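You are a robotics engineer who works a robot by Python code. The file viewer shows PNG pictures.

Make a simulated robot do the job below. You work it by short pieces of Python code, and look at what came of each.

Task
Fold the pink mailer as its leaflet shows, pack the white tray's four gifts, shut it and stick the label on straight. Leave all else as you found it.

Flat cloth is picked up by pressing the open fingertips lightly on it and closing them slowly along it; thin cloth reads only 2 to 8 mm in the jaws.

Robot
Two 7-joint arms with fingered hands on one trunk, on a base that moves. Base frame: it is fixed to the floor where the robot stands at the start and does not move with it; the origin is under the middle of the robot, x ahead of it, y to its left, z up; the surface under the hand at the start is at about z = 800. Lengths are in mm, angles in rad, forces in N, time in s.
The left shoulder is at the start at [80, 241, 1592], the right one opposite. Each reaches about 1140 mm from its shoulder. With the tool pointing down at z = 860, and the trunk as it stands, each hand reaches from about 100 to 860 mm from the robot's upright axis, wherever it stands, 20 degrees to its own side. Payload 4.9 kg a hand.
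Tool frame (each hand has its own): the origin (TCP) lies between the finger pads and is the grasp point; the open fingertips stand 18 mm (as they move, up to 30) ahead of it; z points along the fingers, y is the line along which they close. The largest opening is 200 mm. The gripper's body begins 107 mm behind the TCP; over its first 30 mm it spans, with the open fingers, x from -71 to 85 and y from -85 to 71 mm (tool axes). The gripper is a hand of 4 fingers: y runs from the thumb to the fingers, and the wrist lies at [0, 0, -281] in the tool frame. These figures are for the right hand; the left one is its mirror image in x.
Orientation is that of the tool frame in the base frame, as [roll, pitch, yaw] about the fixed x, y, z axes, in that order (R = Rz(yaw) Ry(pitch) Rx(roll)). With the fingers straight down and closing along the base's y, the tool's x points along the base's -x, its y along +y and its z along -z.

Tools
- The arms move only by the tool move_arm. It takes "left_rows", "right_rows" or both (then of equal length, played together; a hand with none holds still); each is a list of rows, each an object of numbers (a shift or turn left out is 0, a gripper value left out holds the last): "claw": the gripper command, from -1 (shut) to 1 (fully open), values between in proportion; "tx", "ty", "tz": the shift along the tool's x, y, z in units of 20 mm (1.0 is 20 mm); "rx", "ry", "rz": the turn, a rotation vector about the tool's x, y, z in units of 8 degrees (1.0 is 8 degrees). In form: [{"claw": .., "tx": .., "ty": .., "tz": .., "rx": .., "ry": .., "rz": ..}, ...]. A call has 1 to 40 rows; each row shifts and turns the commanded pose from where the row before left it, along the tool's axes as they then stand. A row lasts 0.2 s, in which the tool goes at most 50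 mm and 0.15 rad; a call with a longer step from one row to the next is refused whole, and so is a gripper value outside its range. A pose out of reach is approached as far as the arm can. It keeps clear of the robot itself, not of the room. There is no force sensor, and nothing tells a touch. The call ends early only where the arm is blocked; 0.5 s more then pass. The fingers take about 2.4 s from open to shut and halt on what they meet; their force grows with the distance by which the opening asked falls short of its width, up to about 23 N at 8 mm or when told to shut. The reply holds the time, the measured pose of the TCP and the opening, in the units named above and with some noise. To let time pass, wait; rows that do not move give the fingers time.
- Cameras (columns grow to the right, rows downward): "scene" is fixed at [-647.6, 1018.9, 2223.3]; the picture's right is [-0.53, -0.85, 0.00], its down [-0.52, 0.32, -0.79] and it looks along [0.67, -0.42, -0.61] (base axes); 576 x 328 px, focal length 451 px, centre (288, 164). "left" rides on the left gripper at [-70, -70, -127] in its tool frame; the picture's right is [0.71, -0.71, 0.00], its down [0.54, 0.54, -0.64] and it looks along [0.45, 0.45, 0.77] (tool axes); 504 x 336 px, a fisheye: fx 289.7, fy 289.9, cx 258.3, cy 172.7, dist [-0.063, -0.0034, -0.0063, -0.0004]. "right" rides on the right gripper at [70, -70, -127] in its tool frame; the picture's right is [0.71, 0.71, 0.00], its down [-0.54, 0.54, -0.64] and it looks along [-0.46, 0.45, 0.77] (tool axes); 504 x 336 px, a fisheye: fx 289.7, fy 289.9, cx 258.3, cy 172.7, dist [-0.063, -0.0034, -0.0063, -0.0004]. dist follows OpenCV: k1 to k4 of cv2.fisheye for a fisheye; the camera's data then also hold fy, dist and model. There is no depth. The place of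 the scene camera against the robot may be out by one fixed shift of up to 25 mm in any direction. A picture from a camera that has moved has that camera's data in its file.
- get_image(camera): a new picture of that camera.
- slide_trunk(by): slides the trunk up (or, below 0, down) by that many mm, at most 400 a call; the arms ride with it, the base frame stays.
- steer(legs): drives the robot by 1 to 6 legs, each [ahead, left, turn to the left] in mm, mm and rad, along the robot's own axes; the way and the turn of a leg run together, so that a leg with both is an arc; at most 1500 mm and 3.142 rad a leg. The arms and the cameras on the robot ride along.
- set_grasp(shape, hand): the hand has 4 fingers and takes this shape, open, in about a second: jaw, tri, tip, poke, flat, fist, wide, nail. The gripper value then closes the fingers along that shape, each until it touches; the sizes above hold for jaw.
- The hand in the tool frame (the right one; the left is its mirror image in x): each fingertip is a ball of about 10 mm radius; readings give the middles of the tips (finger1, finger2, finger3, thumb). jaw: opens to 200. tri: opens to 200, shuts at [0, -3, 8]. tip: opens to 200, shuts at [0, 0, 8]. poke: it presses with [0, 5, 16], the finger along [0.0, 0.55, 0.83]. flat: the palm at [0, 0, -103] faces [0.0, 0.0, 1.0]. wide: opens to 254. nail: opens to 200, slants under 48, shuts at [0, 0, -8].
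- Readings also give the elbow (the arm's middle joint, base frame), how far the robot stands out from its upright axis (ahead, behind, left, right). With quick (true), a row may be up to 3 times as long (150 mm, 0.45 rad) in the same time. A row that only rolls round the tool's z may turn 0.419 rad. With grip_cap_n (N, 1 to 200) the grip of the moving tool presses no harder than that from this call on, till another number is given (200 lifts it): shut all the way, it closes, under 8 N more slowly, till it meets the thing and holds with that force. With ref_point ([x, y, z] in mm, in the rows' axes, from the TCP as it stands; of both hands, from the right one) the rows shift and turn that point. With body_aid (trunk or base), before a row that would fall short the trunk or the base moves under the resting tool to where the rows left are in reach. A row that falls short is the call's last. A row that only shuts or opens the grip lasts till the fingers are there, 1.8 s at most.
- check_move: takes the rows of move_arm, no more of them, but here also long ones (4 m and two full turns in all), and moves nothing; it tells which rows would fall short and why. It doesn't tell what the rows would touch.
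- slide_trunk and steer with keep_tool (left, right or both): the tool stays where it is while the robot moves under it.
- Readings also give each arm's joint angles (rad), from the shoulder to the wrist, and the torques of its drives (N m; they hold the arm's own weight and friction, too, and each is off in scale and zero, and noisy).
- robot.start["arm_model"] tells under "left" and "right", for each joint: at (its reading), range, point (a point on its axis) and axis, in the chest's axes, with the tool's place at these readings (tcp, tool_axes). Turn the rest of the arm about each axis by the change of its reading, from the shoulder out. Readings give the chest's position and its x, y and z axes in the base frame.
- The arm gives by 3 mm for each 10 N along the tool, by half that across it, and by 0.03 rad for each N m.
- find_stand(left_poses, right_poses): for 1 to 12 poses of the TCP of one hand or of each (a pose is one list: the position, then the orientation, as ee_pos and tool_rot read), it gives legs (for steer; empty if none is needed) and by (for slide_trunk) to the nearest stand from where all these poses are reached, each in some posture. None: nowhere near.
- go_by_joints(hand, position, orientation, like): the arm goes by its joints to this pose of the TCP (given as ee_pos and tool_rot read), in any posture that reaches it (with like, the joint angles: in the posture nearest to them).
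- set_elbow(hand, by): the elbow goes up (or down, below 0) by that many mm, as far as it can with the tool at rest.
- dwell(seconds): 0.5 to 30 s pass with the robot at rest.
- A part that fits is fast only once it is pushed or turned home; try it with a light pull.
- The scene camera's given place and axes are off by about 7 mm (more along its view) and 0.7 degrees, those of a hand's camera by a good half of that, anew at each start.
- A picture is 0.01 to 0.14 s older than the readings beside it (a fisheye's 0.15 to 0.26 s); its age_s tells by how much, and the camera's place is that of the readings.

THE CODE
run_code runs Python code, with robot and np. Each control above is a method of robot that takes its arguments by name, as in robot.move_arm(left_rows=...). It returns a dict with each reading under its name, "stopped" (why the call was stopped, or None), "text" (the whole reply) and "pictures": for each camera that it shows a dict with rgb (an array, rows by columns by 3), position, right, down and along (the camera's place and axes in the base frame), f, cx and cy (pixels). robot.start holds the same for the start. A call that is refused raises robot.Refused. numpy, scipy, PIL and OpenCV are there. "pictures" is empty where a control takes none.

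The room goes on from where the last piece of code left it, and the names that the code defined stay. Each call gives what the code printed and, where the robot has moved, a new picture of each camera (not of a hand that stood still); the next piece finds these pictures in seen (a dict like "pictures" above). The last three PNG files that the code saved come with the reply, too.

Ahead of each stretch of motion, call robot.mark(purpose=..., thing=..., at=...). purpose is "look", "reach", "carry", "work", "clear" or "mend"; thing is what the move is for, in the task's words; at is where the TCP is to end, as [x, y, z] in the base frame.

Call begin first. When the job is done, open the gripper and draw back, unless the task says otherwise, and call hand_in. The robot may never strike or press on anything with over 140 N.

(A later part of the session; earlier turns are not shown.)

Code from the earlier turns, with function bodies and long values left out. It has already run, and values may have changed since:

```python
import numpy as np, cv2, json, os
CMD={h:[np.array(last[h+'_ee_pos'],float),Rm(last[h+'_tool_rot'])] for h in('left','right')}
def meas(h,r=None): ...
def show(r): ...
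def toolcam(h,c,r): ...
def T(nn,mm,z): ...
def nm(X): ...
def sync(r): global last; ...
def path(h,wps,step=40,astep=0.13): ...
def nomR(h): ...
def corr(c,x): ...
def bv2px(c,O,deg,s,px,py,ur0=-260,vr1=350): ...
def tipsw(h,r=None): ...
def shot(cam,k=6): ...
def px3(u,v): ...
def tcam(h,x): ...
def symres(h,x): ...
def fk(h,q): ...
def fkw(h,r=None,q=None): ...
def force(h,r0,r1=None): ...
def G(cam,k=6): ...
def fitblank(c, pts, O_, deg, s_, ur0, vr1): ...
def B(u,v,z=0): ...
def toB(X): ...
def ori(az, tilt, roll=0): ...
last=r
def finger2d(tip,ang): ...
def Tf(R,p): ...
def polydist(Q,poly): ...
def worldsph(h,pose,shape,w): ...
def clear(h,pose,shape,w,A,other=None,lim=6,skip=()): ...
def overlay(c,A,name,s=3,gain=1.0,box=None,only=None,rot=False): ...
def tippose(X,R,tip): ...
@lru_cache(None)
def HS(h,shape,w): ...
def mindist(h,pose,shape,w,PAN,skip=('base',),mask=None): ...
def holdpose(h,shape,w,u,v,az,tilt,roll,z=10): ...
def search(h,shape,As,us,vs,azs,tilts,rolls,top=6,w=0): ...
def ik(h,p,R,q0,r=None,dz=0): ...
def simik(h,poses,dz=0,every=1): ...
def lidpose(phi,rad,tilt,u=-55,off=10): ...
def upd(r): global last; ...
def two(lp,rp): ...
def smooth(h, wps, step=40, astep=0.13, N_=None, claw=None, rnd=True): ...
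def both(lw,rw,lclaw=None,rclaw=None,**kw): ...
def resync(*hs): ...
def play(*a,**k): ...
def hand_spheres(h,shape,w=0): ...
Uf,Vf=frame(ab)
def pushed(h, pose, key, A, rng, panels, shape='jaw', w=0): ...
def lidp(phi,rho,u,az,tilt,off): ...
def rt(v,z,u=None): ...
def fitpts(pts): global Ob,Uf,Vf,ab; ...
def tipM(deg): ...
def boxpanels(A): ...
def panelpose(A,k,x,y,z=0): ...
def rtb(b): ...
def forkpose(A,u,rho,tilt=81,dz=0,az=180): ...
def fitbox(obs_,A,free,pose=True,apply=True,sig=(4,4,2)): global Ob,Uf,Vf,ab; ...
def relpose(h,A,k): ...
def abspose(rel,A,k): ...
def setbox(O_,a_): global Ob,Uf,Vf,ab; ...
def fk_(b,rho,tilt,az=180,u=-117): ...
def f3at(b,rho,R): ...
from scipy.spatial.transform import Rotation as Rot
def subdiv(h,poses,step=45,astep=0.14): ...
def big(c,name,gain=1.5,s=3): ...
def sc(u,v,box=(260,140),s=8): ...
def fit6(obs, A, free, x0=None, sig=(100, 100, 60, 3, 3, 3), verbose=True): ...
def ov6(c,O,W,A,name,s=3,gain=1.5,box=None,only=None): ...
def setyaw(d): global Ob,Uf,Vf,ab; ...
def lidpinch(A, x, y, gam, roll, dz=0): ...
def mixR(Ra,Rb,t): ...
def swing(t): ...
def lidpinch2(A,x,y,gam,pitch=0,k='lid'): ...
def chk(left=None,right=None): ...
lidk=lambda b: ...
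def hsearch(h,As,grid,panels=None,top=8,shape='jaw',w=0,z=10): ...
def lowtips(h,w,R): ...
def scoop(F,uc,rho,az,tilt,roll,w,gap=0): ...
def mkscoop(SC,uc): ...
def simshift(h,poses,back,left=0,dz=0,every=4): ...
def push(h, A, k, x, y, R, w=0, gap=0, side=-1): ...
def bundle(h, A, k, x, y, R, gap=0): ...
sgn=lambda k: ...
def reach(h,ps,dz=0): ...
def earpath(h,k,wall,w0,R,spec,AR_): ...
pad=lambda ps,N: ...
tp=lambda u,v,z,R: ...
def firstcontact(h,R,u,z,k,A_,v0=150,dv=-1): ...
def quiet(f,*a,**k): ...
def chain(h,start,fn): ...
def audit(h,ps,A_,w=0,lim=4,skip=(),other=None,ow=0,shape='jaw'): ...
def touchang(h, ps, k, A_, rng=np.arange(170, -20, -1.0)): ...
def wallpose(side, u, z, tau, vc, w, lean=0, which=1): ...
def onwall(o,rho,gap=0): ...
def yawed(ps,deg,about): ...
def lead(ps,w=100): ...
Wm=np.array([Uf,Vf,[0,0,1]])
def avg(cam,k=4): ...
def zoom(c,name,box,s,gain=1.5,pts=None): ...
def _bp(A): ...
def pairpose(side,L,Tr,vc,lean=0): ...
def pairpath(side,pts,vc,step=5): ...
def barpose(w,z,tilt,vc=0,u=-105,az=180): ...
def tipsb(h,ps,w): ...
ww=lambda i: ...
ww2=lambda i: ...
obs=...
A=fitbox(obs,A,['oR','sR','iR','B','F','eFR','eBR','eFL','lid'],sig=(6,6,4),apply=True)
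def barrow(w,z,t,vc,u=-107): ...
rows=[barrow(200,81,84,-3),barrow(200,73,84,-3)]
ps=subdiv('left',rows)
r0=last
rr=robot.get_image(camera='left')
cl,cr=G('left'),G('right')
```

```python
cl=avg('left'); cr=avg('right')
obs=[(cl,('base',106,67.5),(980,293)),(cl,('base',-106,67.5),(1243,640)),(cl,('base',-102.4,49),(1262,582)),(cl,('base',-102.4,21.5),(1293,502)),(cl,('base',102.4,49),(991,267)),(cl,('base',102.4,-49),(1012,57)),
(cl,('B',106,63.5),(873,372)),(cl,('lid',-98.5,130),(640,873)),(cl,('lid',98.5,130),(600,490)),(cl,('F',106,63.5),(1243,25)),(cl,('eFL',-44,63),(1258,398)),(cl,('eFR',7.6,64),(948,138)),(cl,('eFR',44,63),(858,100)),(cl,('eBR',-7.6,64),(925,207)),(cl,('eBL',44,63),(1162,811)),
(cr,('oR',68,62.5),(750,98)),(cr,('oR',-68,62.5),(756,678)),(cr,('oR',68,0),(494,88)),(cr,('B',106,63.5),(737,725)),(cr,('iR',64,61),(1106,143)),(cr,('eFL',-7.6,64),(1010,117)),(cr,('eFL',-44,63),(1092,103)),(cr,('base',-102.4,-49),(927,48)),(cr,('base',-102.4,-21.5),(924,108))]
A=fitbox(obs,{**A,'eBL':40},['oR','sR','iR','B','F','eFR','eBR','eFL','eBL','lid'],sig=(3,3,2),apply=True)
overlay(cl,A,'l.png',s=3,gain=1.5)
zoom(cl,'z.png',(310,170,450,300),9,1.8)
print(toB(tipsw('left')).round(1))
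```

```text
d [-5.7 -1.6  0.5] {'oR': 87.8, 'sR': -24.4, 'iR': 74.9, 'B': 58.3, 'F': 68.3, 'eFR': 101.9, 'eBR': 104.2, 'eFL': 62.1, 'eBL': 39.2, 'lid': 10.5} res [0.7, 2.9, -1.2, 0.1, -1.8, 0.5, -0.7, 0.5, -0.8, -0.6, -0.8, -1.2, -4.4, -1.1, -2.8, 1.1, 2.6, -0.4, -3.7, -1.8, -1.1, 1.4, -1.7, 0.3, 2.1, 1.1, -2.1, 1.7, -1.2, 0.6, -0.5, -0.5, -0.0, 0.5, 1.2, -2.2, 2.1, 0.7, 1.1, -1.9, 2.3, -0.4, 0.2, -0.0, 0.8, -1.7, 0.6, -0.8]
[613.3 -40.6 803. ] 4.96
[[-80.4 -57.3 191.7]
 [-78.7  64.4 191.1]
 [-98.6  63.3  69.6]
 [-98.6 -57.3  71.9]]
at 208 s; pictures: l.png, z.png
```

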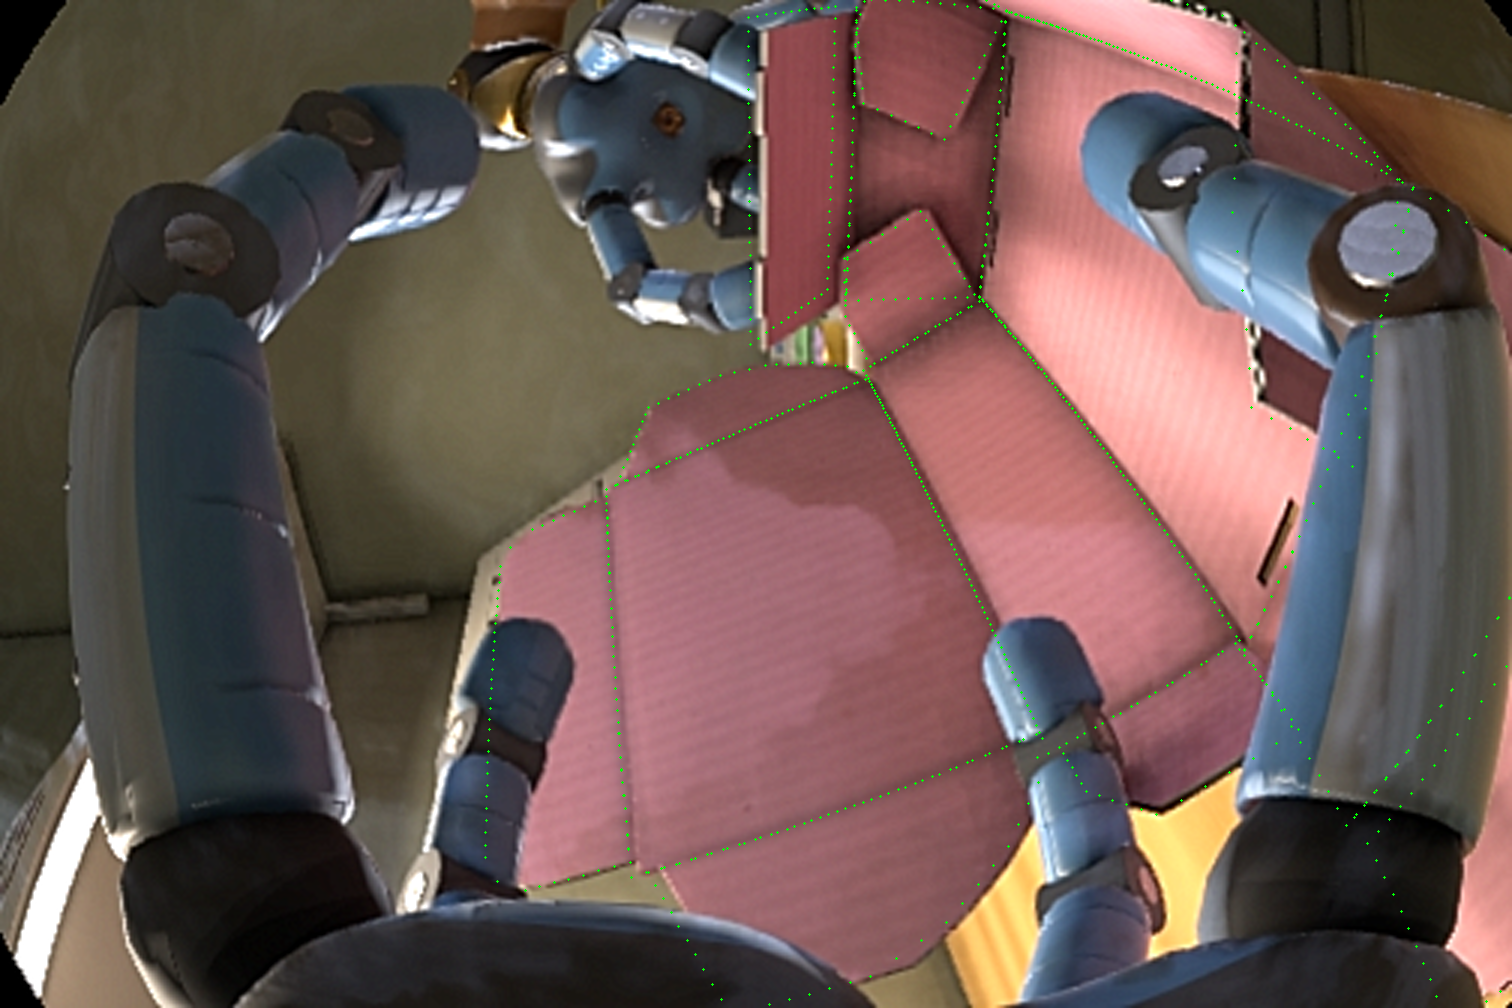

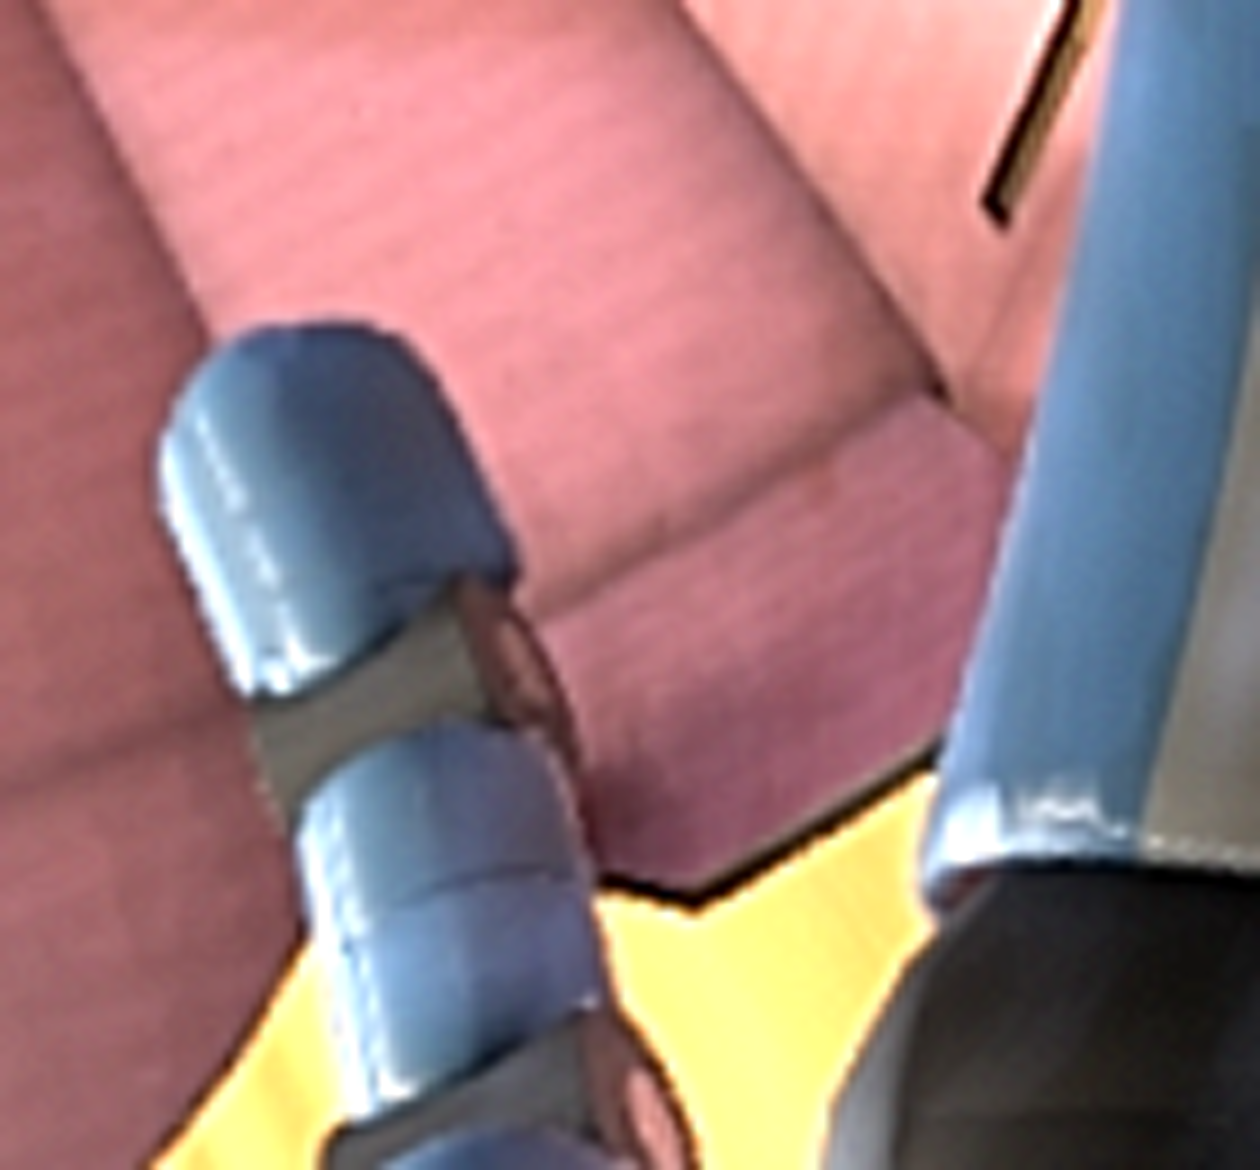

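```python
A['sR'],A['iR']=38,13
def rolled(ps,deg,about):
    R=Rot.from_rotvec(Uf*np.radians(deg)).as_matrix(); return (about+R@(ps[0]-about),R@ps[1])
print(tipsb('left',CMD['left'],158))
q=barpose(158,71,97,2,-100); q=rolled(q,3,B(-100,-60,71)); print(tipsb('left',q,158))
print(clear('left',q,'jaw',158,{**A,'eBL':65},lim=12))
ps=smooth('left',[q],step=20,astep=0.07)
print(chk(left=ps))
robot.mark(purpose='mend',thing='left ears of the pink mailer',at=ps[-1][0].round().tolist())
r=play(left=ps)
print(toB(tipsw('left')).round(1), Wm@force('left',r0))
cl,cr=G('left'),G('right')
overlay(cr,A,'r.png',s=3,gain=1.3,only=['base','oR'])
overlay(cl,A,'l.png',s=3,gain=1.5,only=['base','oR','F','B'])
```

```text
[[ -80.8  -61.8  193.1]
 [ -79.8   64.   193.1]
 [-101.1   64.2   69.1]
 [-102.2  -61.6   69.1]]
[[-115.3  -67.5  195.7]
 [-115.3   58.2  202.3]
 [-100.    64.8   77.5]
 [-100.   -60.9   71. ]]
[('eFL', 'thd', -10), ('eFL', 'thm', -9), ('eBL', 'f3m', -7), ('eBL', 'f3d', -5), ('eFL', 'thtip', 11)]
every row is in reach
left fingertips at the last pose, as now bent (base frame): [[530.0, 227.0, 995.0], [649.0, 238.0, 1002.0], [658.0, 224.0, 882.0], [538.0, 213.0, 877.0]]
  >> left joints allow a turn about the tool's z of: [1.92, -4.363]
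left [592.6 235.3 940.8] err [1.  0.7 2.2] [0.3 0.2 0.1] w 149.9 jaw q [ 1.05  0.71 -1.64  1.1   2.49 -1.55 -1.24]
right [617.6   1.6 873.8] err [ 1.1  0.8 -1.7] [ 0.2 -0.1  0.1] w 100.2 jaw q [-0.96 -0.12  1.06  1.83  1.08 -1.6  -0.57]
t 209.4 stopped None
[[-115.   -63.1  195.7]
 [-115.2   56.7  201. ]
 [-100.4   62.    82.8]
 [ -99.1  -56.9   76.4]] [-3.84404881  3.32163946  9.2       ]
at 209 s; pictures: scene, left, r.png, l.png
```

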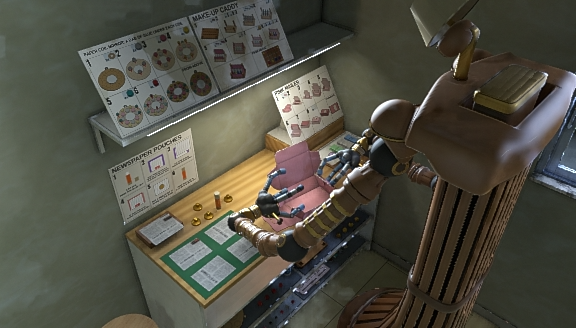

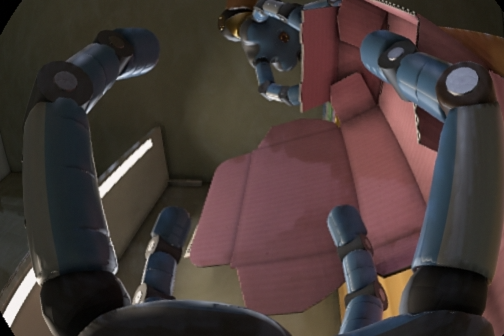

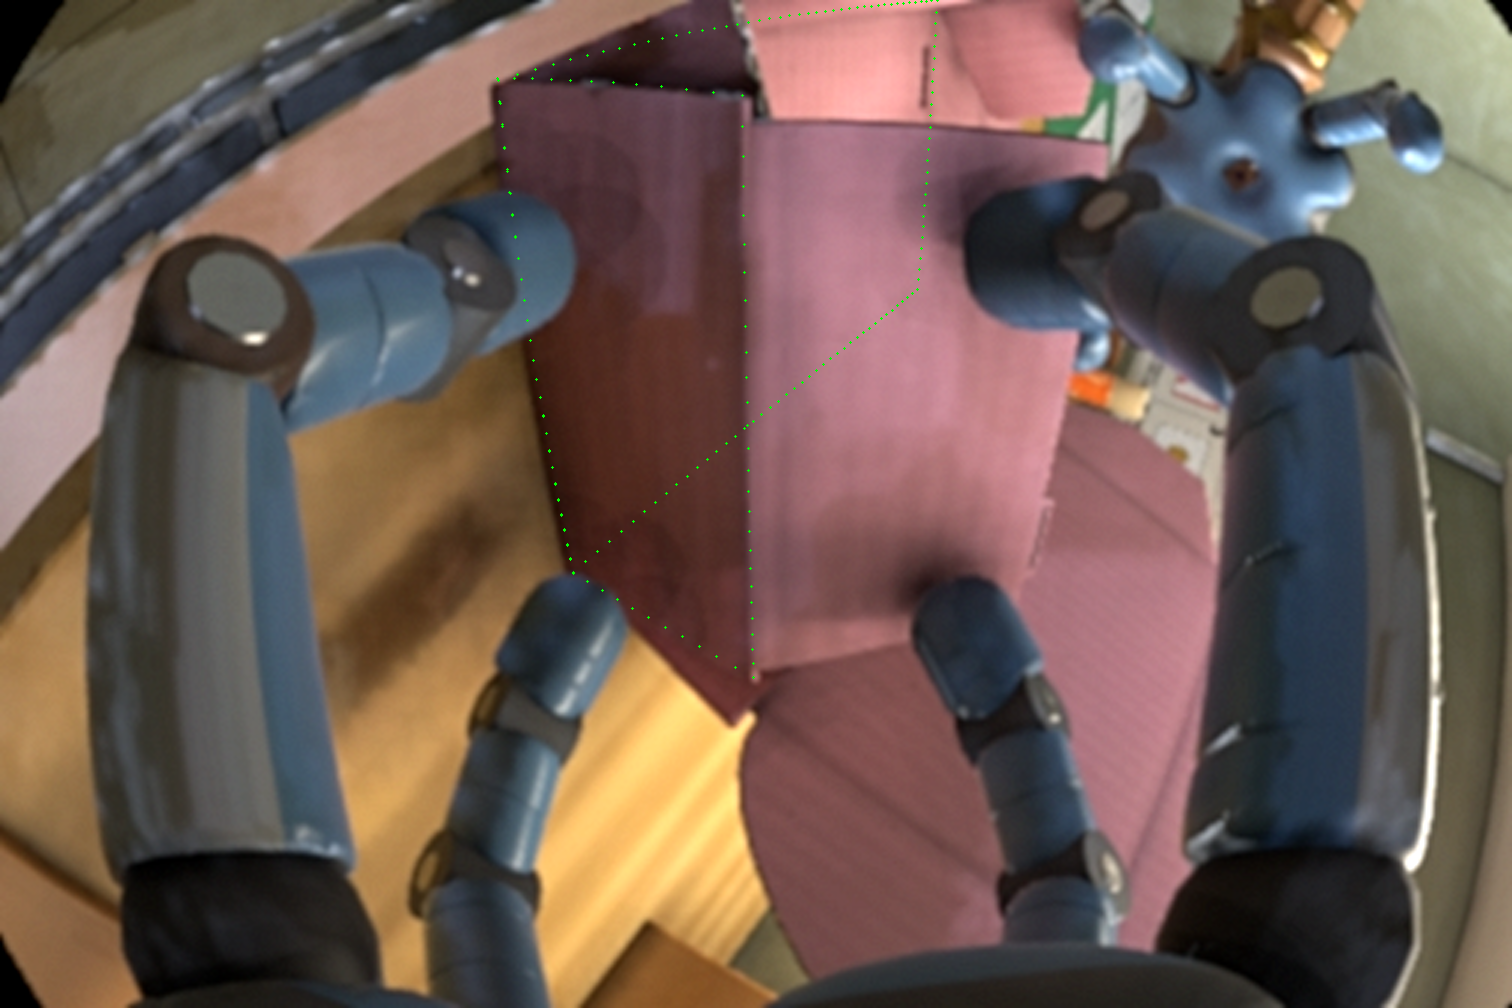

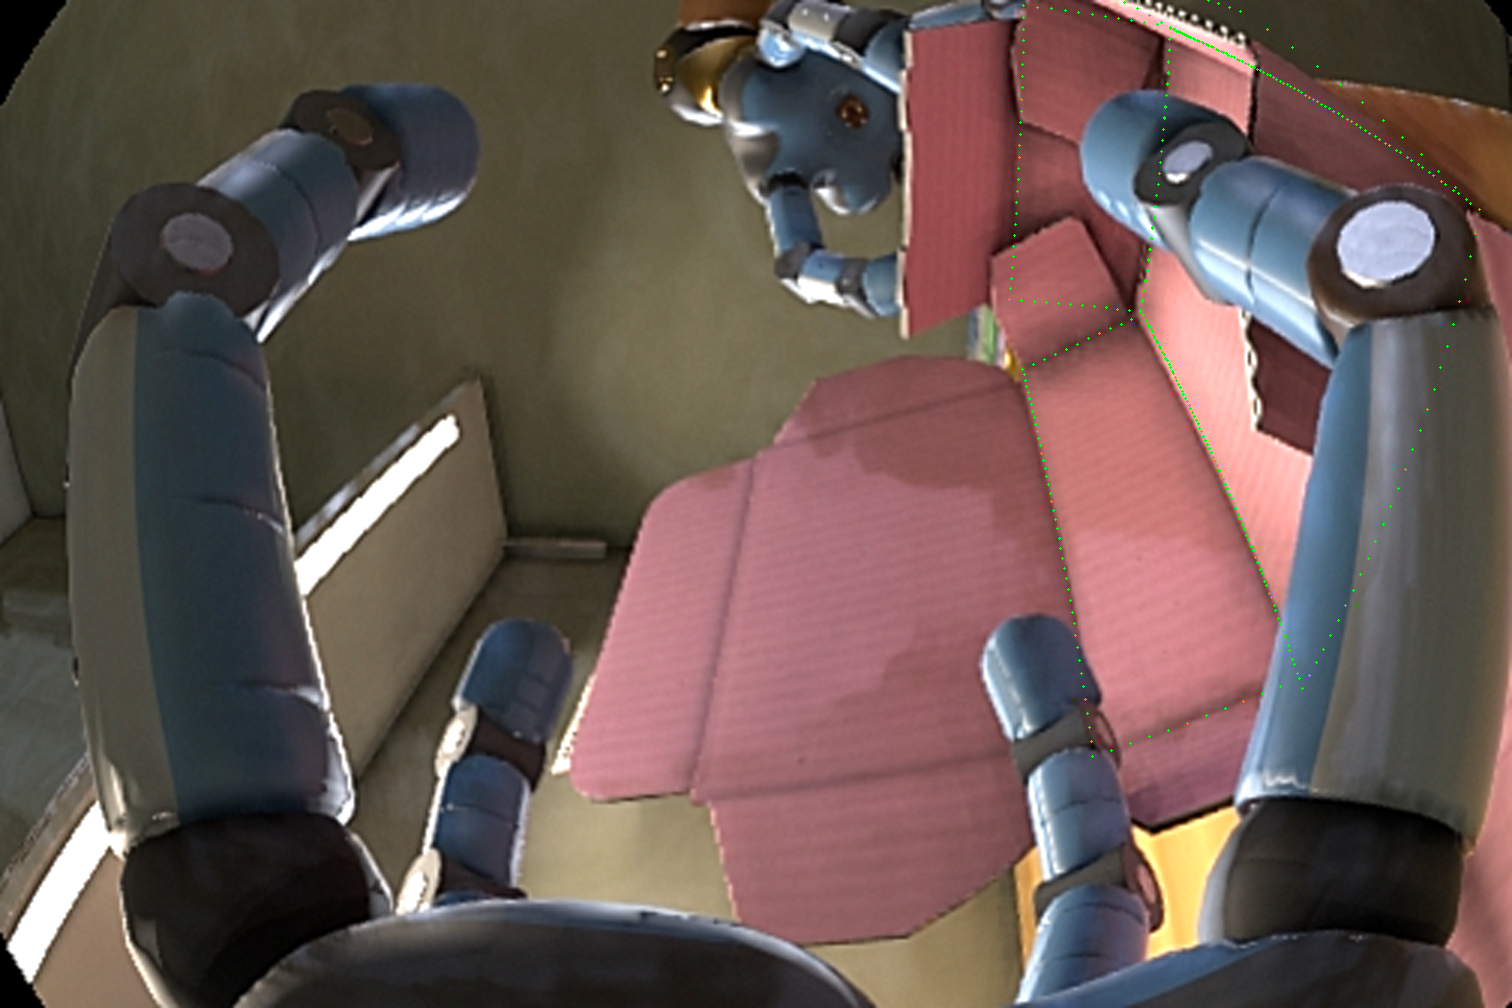

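```python
cl=avg('left'); cr=avg('right')
obs=[(cl,('base',106,67.5),(1138,312)),(cl,('B',106,63.5),(1022,372)),(cl,('lid',-98.5,130),(697,803)),(cl,('lid',98.5,130),(750,458)),(cl,('F',106,63.5),(1253,38)),(cl,('eFL',-44,63),(1256,428)),(cl,('eFR',44,63),(1018,124)),(cl,('eBR',-7.6,64),(1078,215)),(cl,('eBR',-44,63),(993,260)),(cl,('eBL',44,63),(1153,833)),(cl,('iR',64,61),(905,32)),(cl,('iR',-64,61),(905,335)),
(cr,('oR',68,62.5),(750,98)),(cr,('oR',-68,62.5),(756,678)),(cr,('oR',68,0),(494,88)),(cr,('B',106,63.5),(737,723)),(cr,('iR',64,61),(1108,143)),(cr,('eFL',-7.6,64),(997,121)),(cr,('eFL',-44,63),(1087,113)),(cr,('base',-102.4,-49),(927,48)),(cr,('base',-102.4,-21.5),(924,108))]
A=fitbox(obs,A,['oR','sR','B','F','eFR','eBR','eFL','eBL','lid'],sig=(1,1,1),apply=True)
overlay(cl,A,'l.png',s=3,gain=1.5)
zoom(cl,'z.png',(310,170,450,300),9,1.8)
cs=avg('scene'); zoom(cs,'s.png',(240,130,350,240),10,1.3)
print(toB(tipsw('left')).round(1)); print(clear('left',meas('left'),'jaw',150,A,lim=8))
```

```text
d [0.  1.5 0.3] {'oR': 88.3, 'sR': 36.0, 'B': 58.2, 'F': 72.5, 'eFR': 90.0, 'eBR': 100.6, 'eFL': 63.1, 'eBL': 37.4, 'lid': 11.0} res [1.7, 2.7, 0.0, 0.5, -2.8, -0.1, 7.4, -2.1, -4.1, -0.1, -1.9, 0.9, 3.5, -2.1, -1.1, 1.2, 3.4, -1.7, -1.9, 0.6, 0.3, -3.1, -0.6, 2.5, -1.2, 1.4, -0.2, 0.6, 0.6, -0.2, 1.7, 1.4, 1.5, -1.6, 3.5, -0.4, -1.6, -0.1, 0.1, -1.2, -0.0, -0.4]
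[614.8 -40.9 803. ] 5.22
[[-115.3  -64.1  195.7]
 [-115.    55.7  201. ]
 [-100.2   60.9   82.8]
 [ -99.4  -58.    76.4]]
[('eFL', 'thd', -5), ('eFL', 'thm', -4), ('eBL', 'f3m', 0), ('eBL', 'f3p', 4)]
at 209 s; pictures: l.png, z.png, s.png
```

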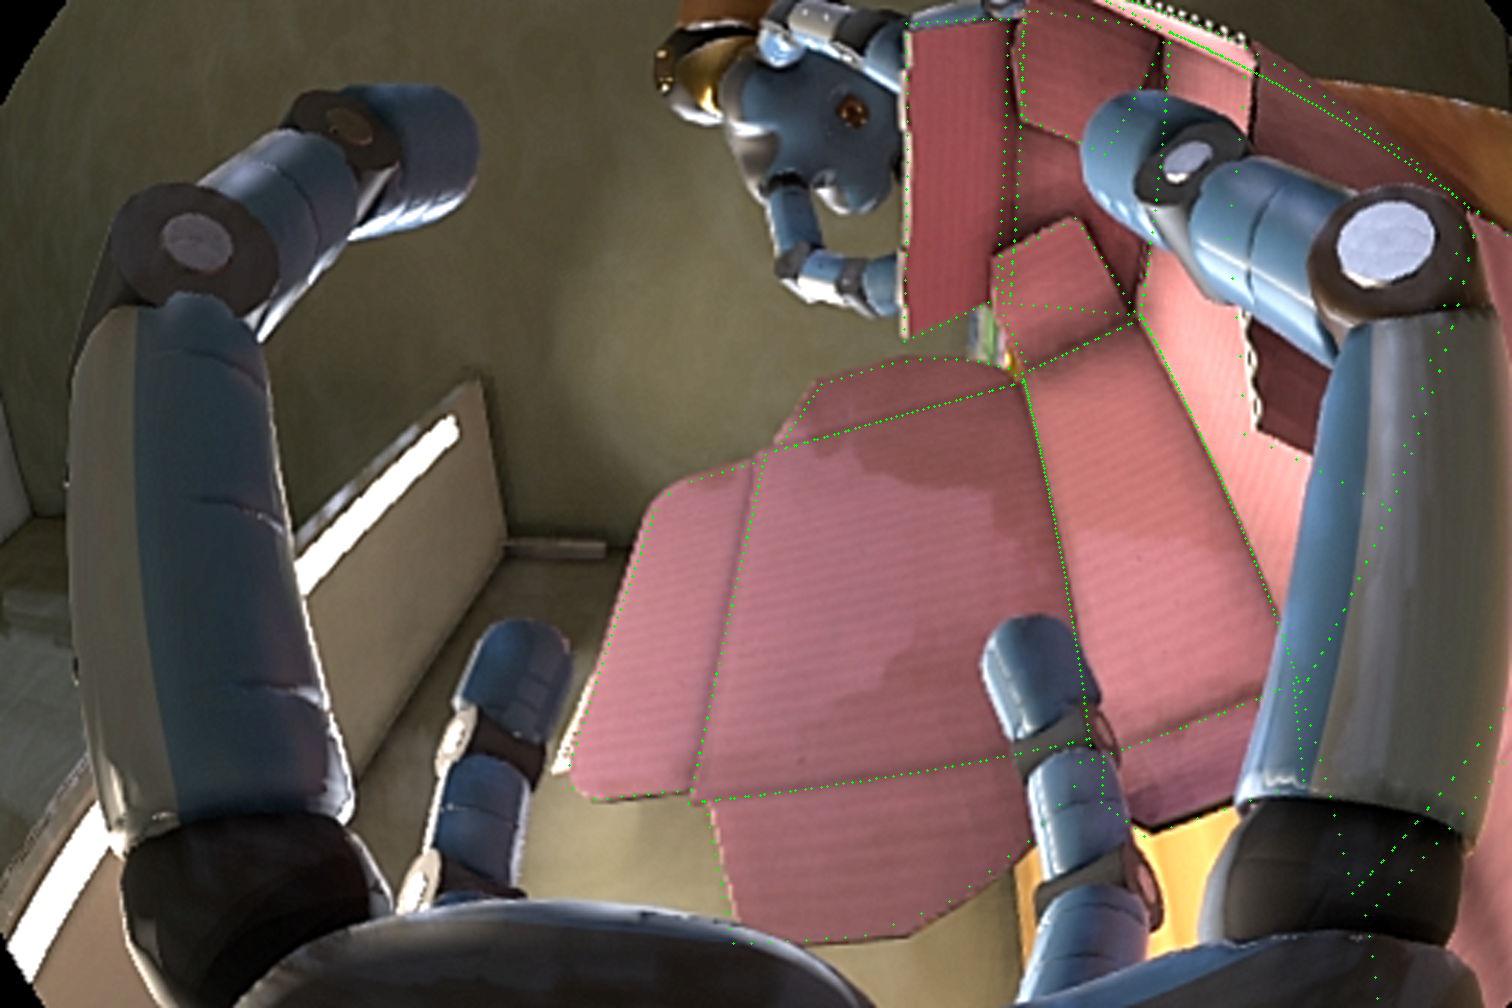

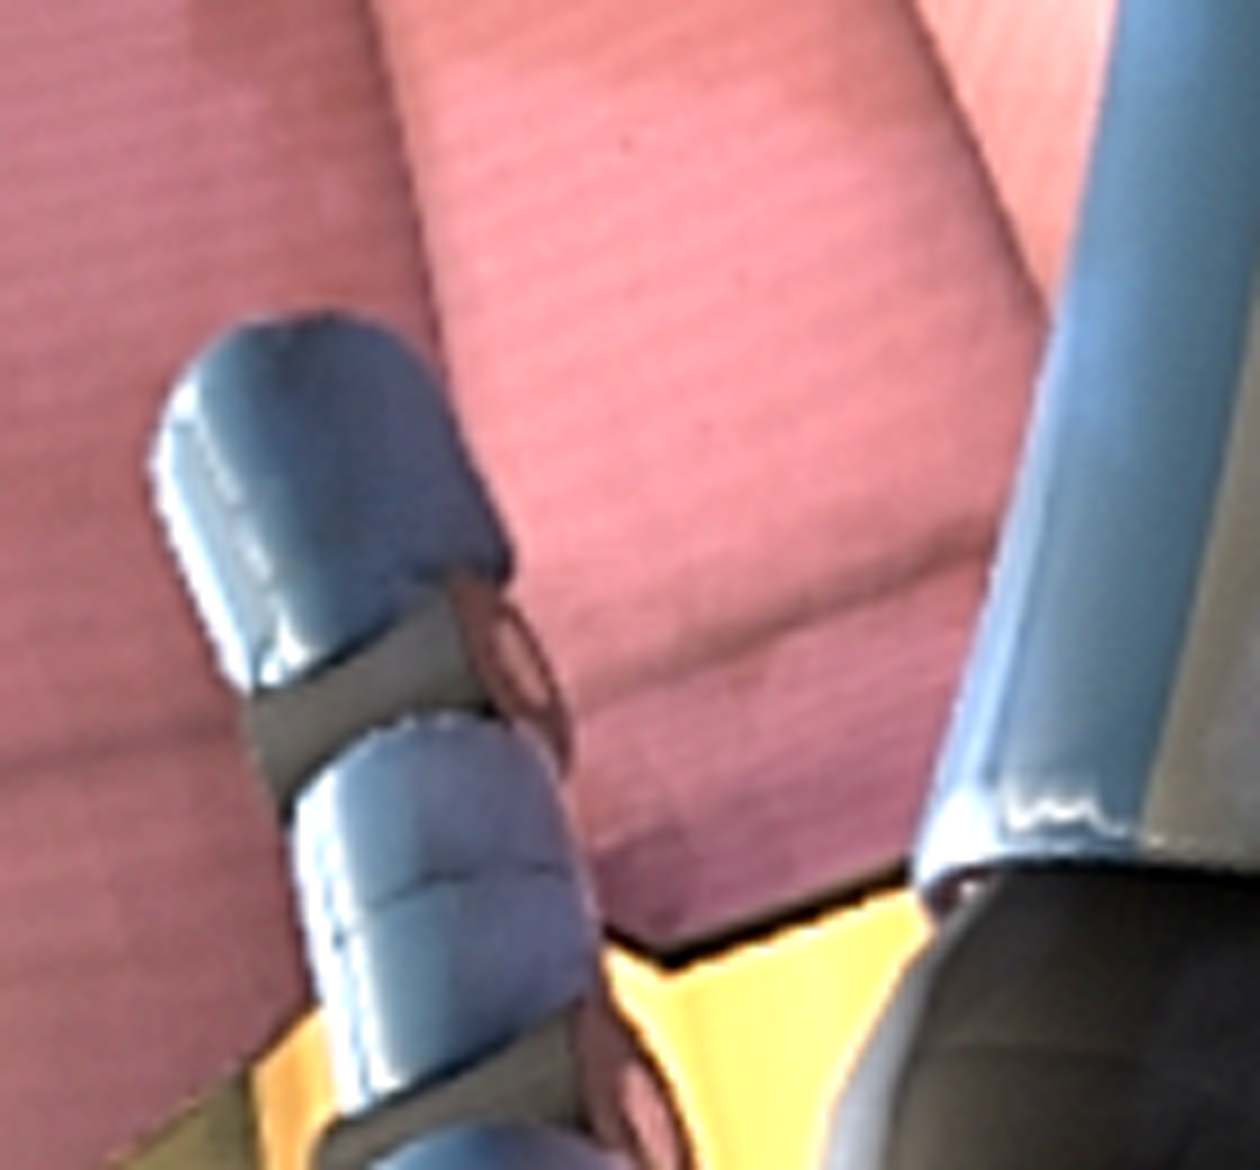

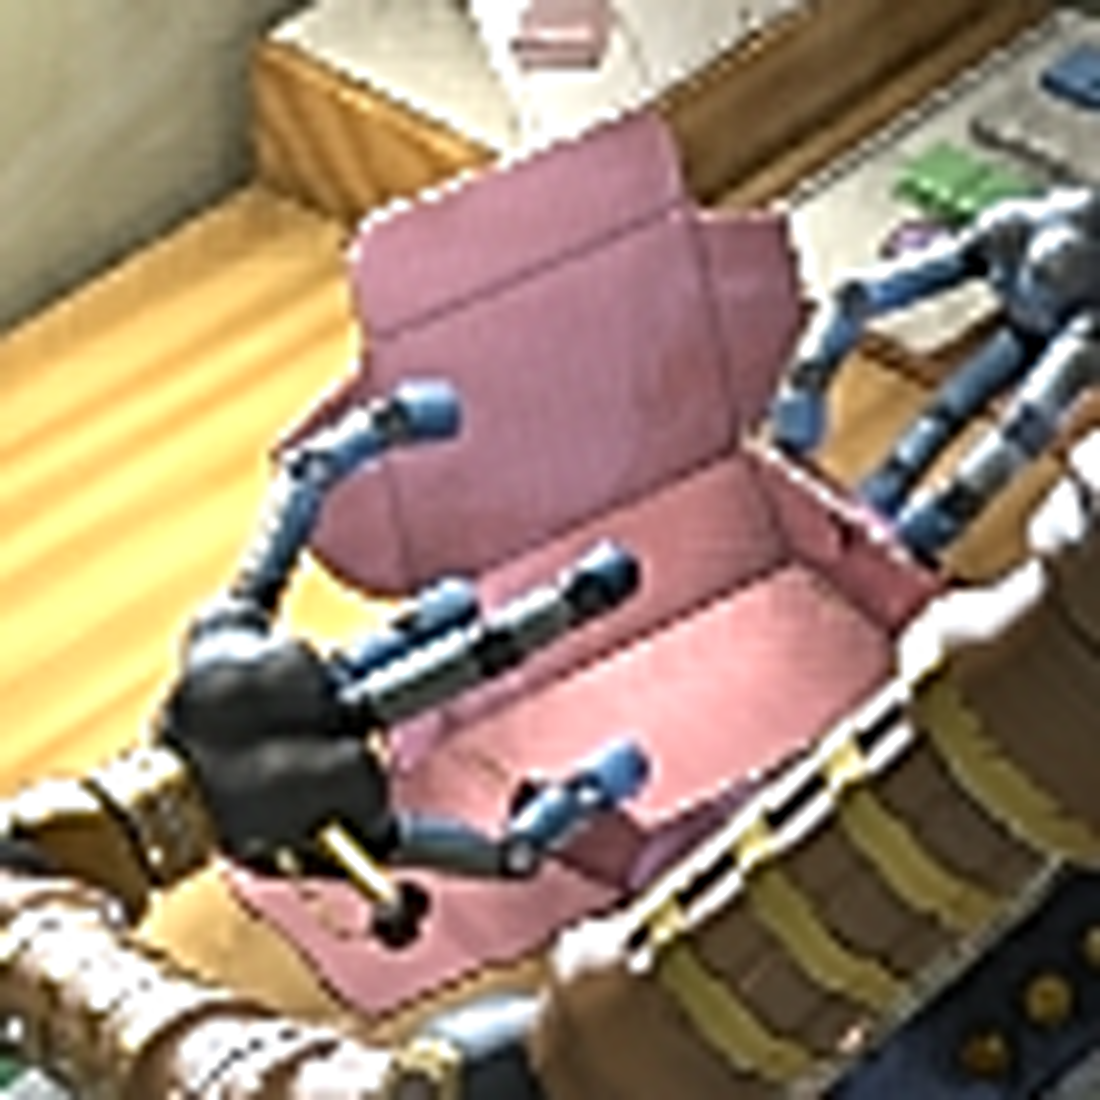

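```python
def bar2(f,b,tilt,u=-100):
    f=np.array(f,float); b=np.array(b,float); D=np.linalg.norm(b-f); w=2*(D/2**.5-10); c=(f+b)/2
    q=barpose(w,c[1],tilt,c[0],u); q=rolled(q,np.degrees(np.arctan2(b[1]-f[1],b[0]-f[0])),B(u,c[0],c[1]))
    return q+(w/100-1,)
print(tipsb('left',CMD['left'],151))
rows=[bar2((-59.5,74.5),(68,85),97),bar2((-59.5,74.5),(73,87),97),bar2((-59.5,74),(78,86),97)]
for q in rows: print(tipsb('left',q[:2],(q[2]+1)*100)[2:].tolist(),round((q[2]+1)*100))
ps=subdiv('left',rows)
robot.mark(purpose='mend',thing='back left ear of the pink mailer',at=ps[-1][0].round().tolist())
r=play(left=ps)
print(toB(tipsw('left')).round(1), Wm@force('left',r0))
cl,cr=G('left'),G('right')
overlay(cl,{**A,'eBL':65},'l.png',s=3,gain=1.5,only=['base','oR','F','B','eBL','eFL'])
```

```text
[[-115.4  -65.9  193.4]
 [-114.8   54.8  199.7]
 [-100.1   61.1   79.9]
 [-100.6  -59.7   73.5]]
[[-100.0, 68.0, 85.0], [-100.0, -59.5, 74.5]] 161
[[-100.0, 72.9, 87.0], [-100.0, -59.4, 74.5]] 168
[[-100.0, 77.9, 86.0], [-100.0, -59.4, 74.0]] 175
  >> left joints allow a turn about the tool's z of: [1.92, -4.363]
left [599.  236.5 951.7] err [1.8 0.7 1.5] [ 0.1  0.5 -0.4] w 173.8 jaw q [ 1.05  0.7  -1.59  1.11  2.46 -1.57 -1.23]
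right [617.6   2.2 873.5] err [ 1.1  1.4 -2. ] [0.1 0.  0.1] w 99.9 jaw q [-0.96 -0.12  1.06  1.83  1.08 -1.6  -0.57]
t 210.5 stopped None
[[-118.3  -69.7  212.8]
 [-117.2   68.4  222.4]
 [-101.    79.6   87.1]
 [-102.2  -61.8   72.5]] [-2.57255709  2.91752464  7.4       ]
at 211 s; pictures: scene, left, l.png
```

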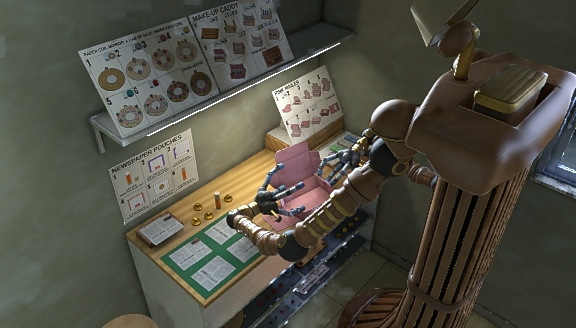

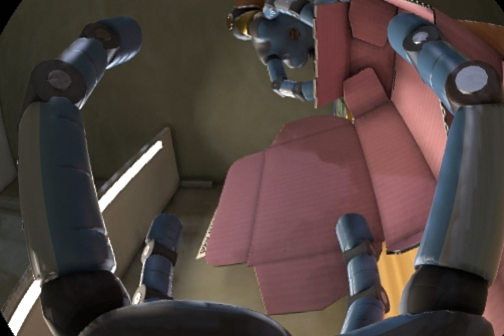

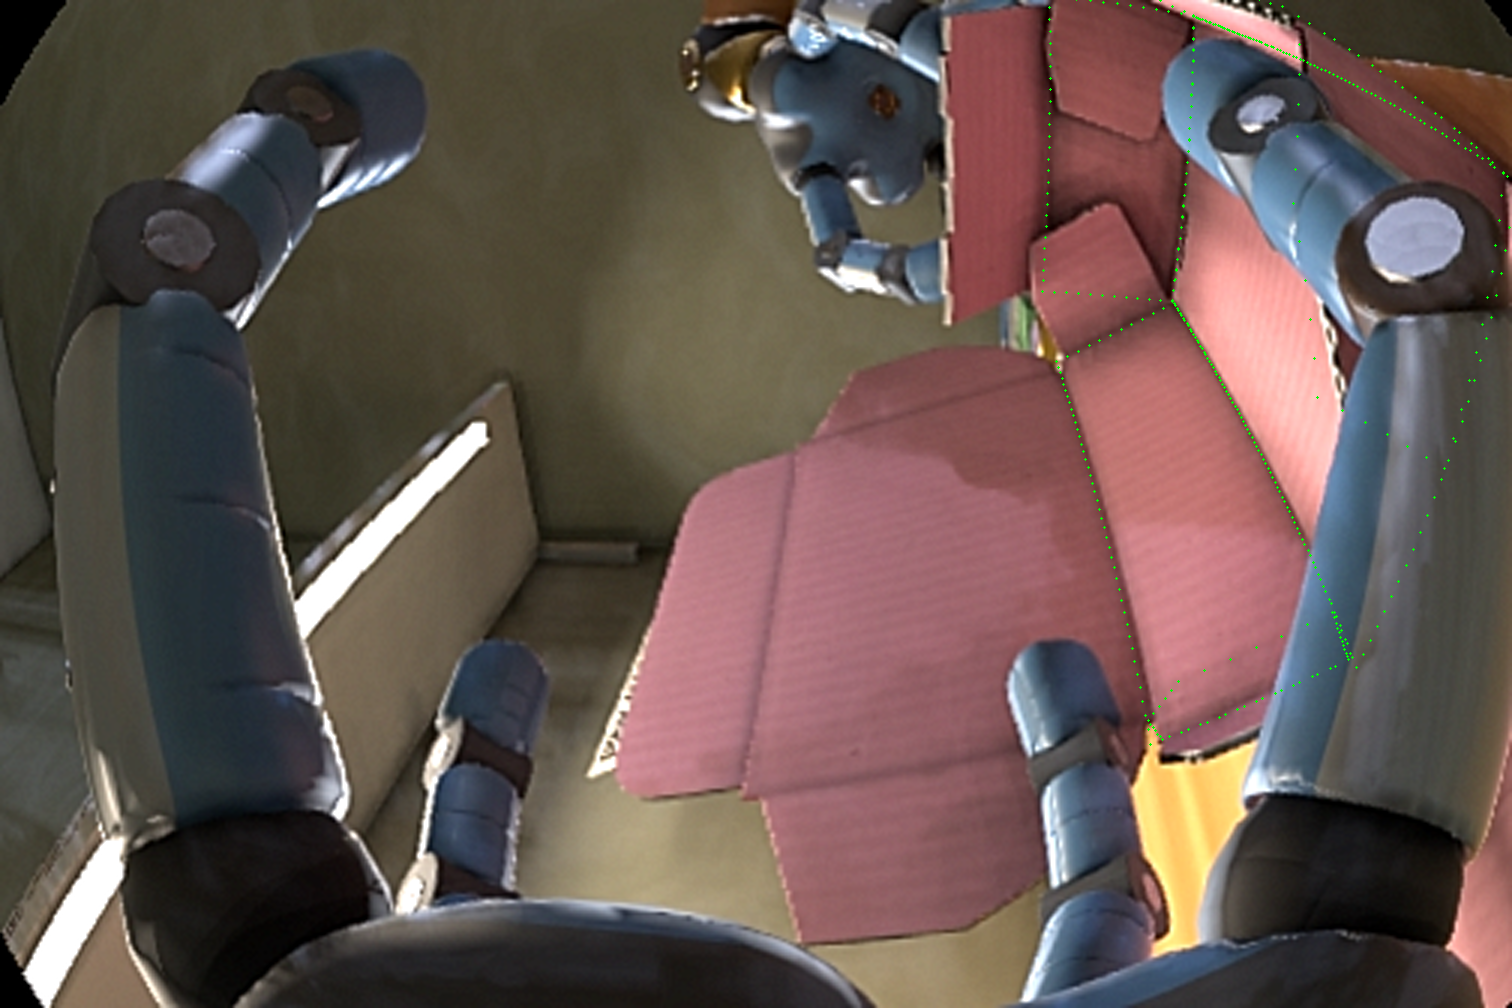

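```python
def bar3(f,b,tilt):
    f=np.array(f,float); b=np.array(b,float); d=b-f; w=2*(np.linalg.norm(d)/2**.5-10); c=(f+b)/2
    q=barpose(w,c[2],tilt,c[1],c[0]); q=rolled(q,np.degrees(np.arctan2(d[2],np.hypot(d[0],d[1]))),B(*c)); q=yawed(q,np.degrees(np.arctan2(-d[0],d[1])),B(*c))
    return q+(w/100-1,)
K=[((-100,-59.5,74),(-109,78,79),100,False),((-100,-59.5,74),(-109,78,73),100,False),
   ((-100,-59,74),(-106,73,72.5),99,True),((-100,-58.5,73.5),(-103,68,72.5),97,True),((-100,-58,73),(-101,63,72.5),95,True),((-100,-57,73),(-100,59,72.5),93,True)]
rows=[]
for f,b,t,c in K:
    q=bar3(f,b,t); print(tipsb('left',q[:2],(q[2]+1)*100)[2:].tolist(),round((q[2]+1)*100)); rows.append(q if c else q[:2])
ps=subdiv('left',rows)
robot.mark(purpose='work',thing='front and back walls of the pink mailer, held upright by the left ears',at=ps[-1][0].round().tolist())
r=play(left=ps)
print(toB(tipsw('left')).round(1), Wm@force('left',r0))
cl,cr=G('left'),G('right')
overlay(cl,{**A,'eBL':65,'B':72,'F':74},'l.png',s=3,gain=1.5,only=['base','oR','F','B','eBL','eFL'])
```

```text
[[-109.0, 78.0, 79.0], [-100.0, -59.5, 74.0]] 175
[[-109.0, 78.0, 73.0], [-100.0, -59.5, 74.0]] 175
[[-106.0, 73.0, 72.5], [-100.0, -59.0, 74.0]] 167
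[[-103.0, 68.0, 72.5], [-100.0, -58.5, 73.5]] 159
[[-101.0, 63.0, 72.5], [-100.0, -58.0, 73.0]] 151
[[-100.0, 59.0, 72.5], [-100.0, -57.0, 73.0]] 144
  >> left joints allow a turn about the tool's z of: [1.92, -4.363]
left [598.  230.9 934.1] err [2.4 0.6 0.9] [ 0.1 -0.5  0.2] w 144.7 jaw q [ 1.07  0.67 -1.57  1.14  2.35 -1.53 -1.13]
right [617.7   2.3 873.5] err [ 1.2  1.5 -2. ] [ 0.2 -0.   0. ] w 99.8 jaw q [-0.96 -0.12  1.06  1.83  1.08 -1.6  -0.57]
t 212.3 stopped None
[[-105.6  -55.5  189.6]
 [-106.6   62.3  189.6]
 [-100.7   61.1   79.6]
 [-100.4  -54.6   71.7]] [-3.23250426  4.67663513  6.7       ]
at 212 s; pictures: scene, left, l.png
```

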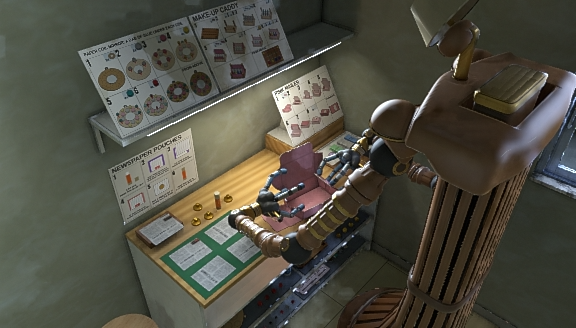

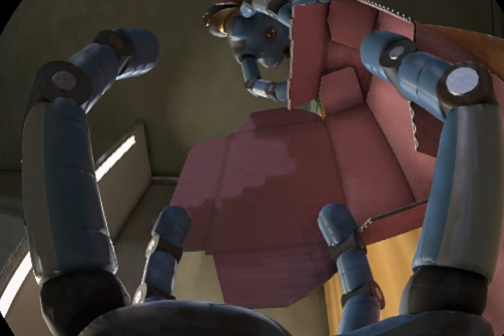

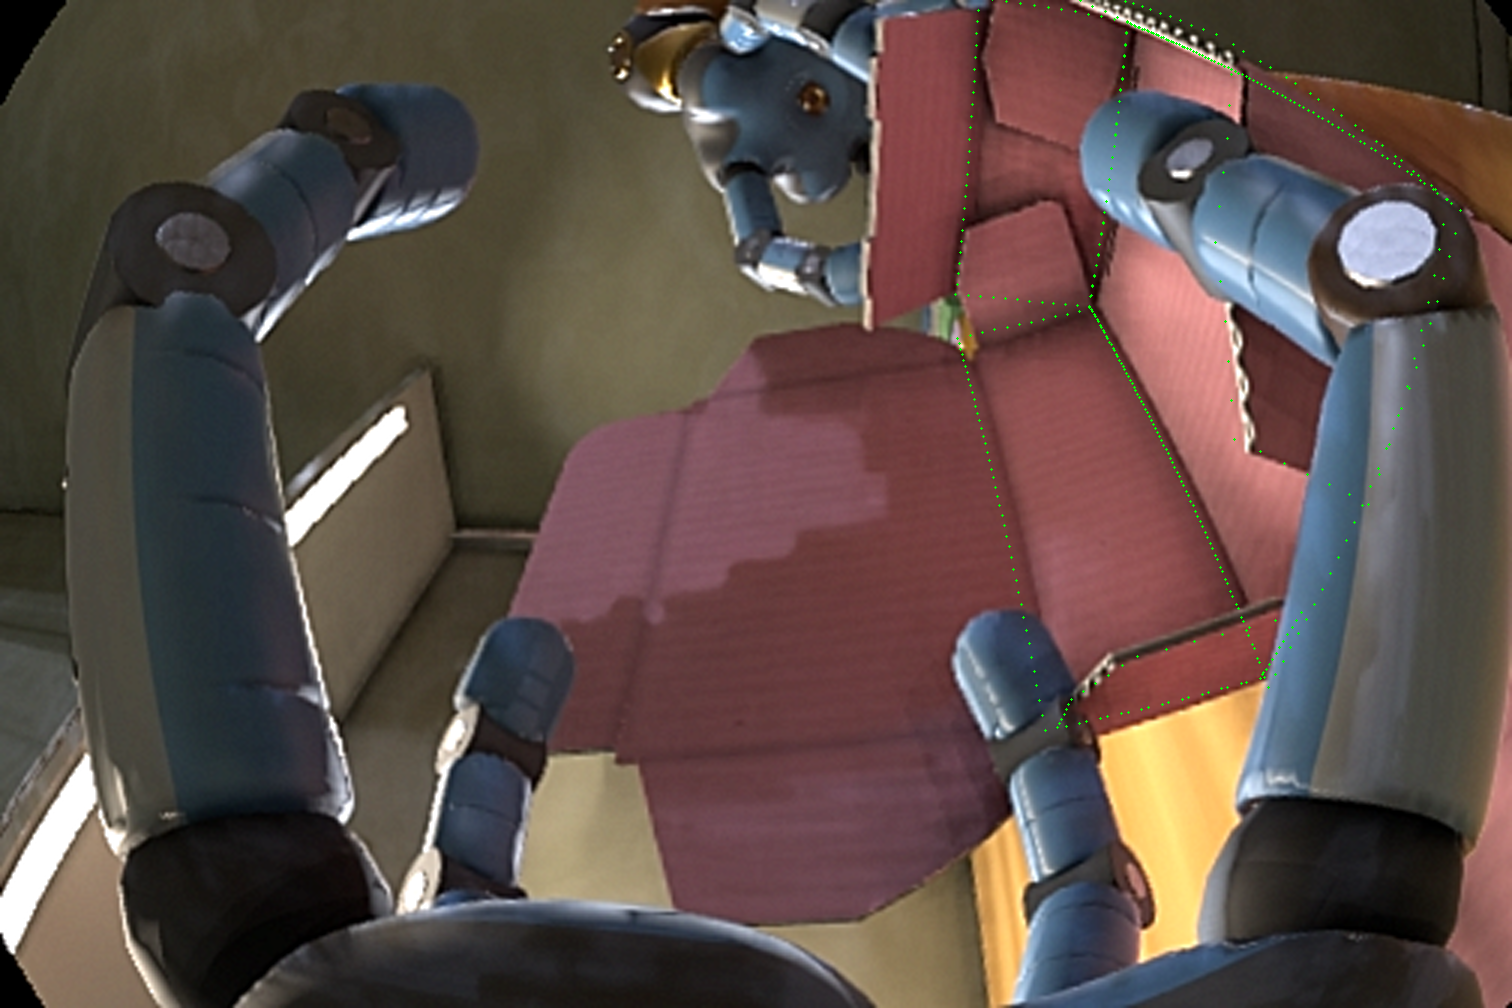

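```python
cl=avg('left'); cr=avg('right')
overlay(cr,A,'r.png',s=3,gain=1.3,only=['base','oR'])
obs=[(cl,('base',106,67.5),(1096,305)),(cl,('B',106,63.5),(975,345)),(cl,('lid',-98.5,130),(617,765)),(cl,('lid',98.5,130),(692,403)),(cl,('F',106,63.5),(1240,60)),(cl,('eFL',-44,63),(1247,452)),(cl,('eFR',44,63),(993,123)),(cl,('eBR',-7.6,64),(1058,198)),(cl,('eBR',-44,63),(966,228)),(cl,('eBL',44,63),(1113,656)),(cl,('iR',64,61),(877,15)),(cl,('iR',-64,61),(868,326))]
A=fitbox(obs,A,['B','F','eFR','eBR','eFL','eBL','lid'],sig=(1,1,1),apply=False)
overlay(cl,A,'l.png',s=3,gain=1.5)
print(clear('left',meas('left'),'jaw',145,A,lim=8), last['left_fingertips'])
```

```text
d [-0.8 -0.8 -0.9] {'B': 66.8, 'F': 76.3, 'eFR': 103.3, 'eBR': 106.1, 'eFL': 61.9, 'eBL': 69.2, 'lid': 7.8} res [-2.1, -0.5, -6.4, -1.0, -3.7, 2.1, -3.0, 1.7, -4.1, -1.0, -0.7, 2.0, 0.3, -2.2, -2.8, 1.3, 0.6, -0.0, -1.2, 0.3, -5.7, -3.6, -7.1, 1.0]
[614.8 -40.9 803. ] 5.22
[('eBL', 'f3d', -7), ('eFL', 'thm', -6), ('eFL', 'thd', -6), ('eBL', 'f3m', -4)] [[-83.0, -0.4, 8.6], [0.6, 82.5, 8.0], [77.3, 3.4, 8.3], [0.7, -83.6, 7.8]]
at 212 s; pictures: r.png, l.png
```

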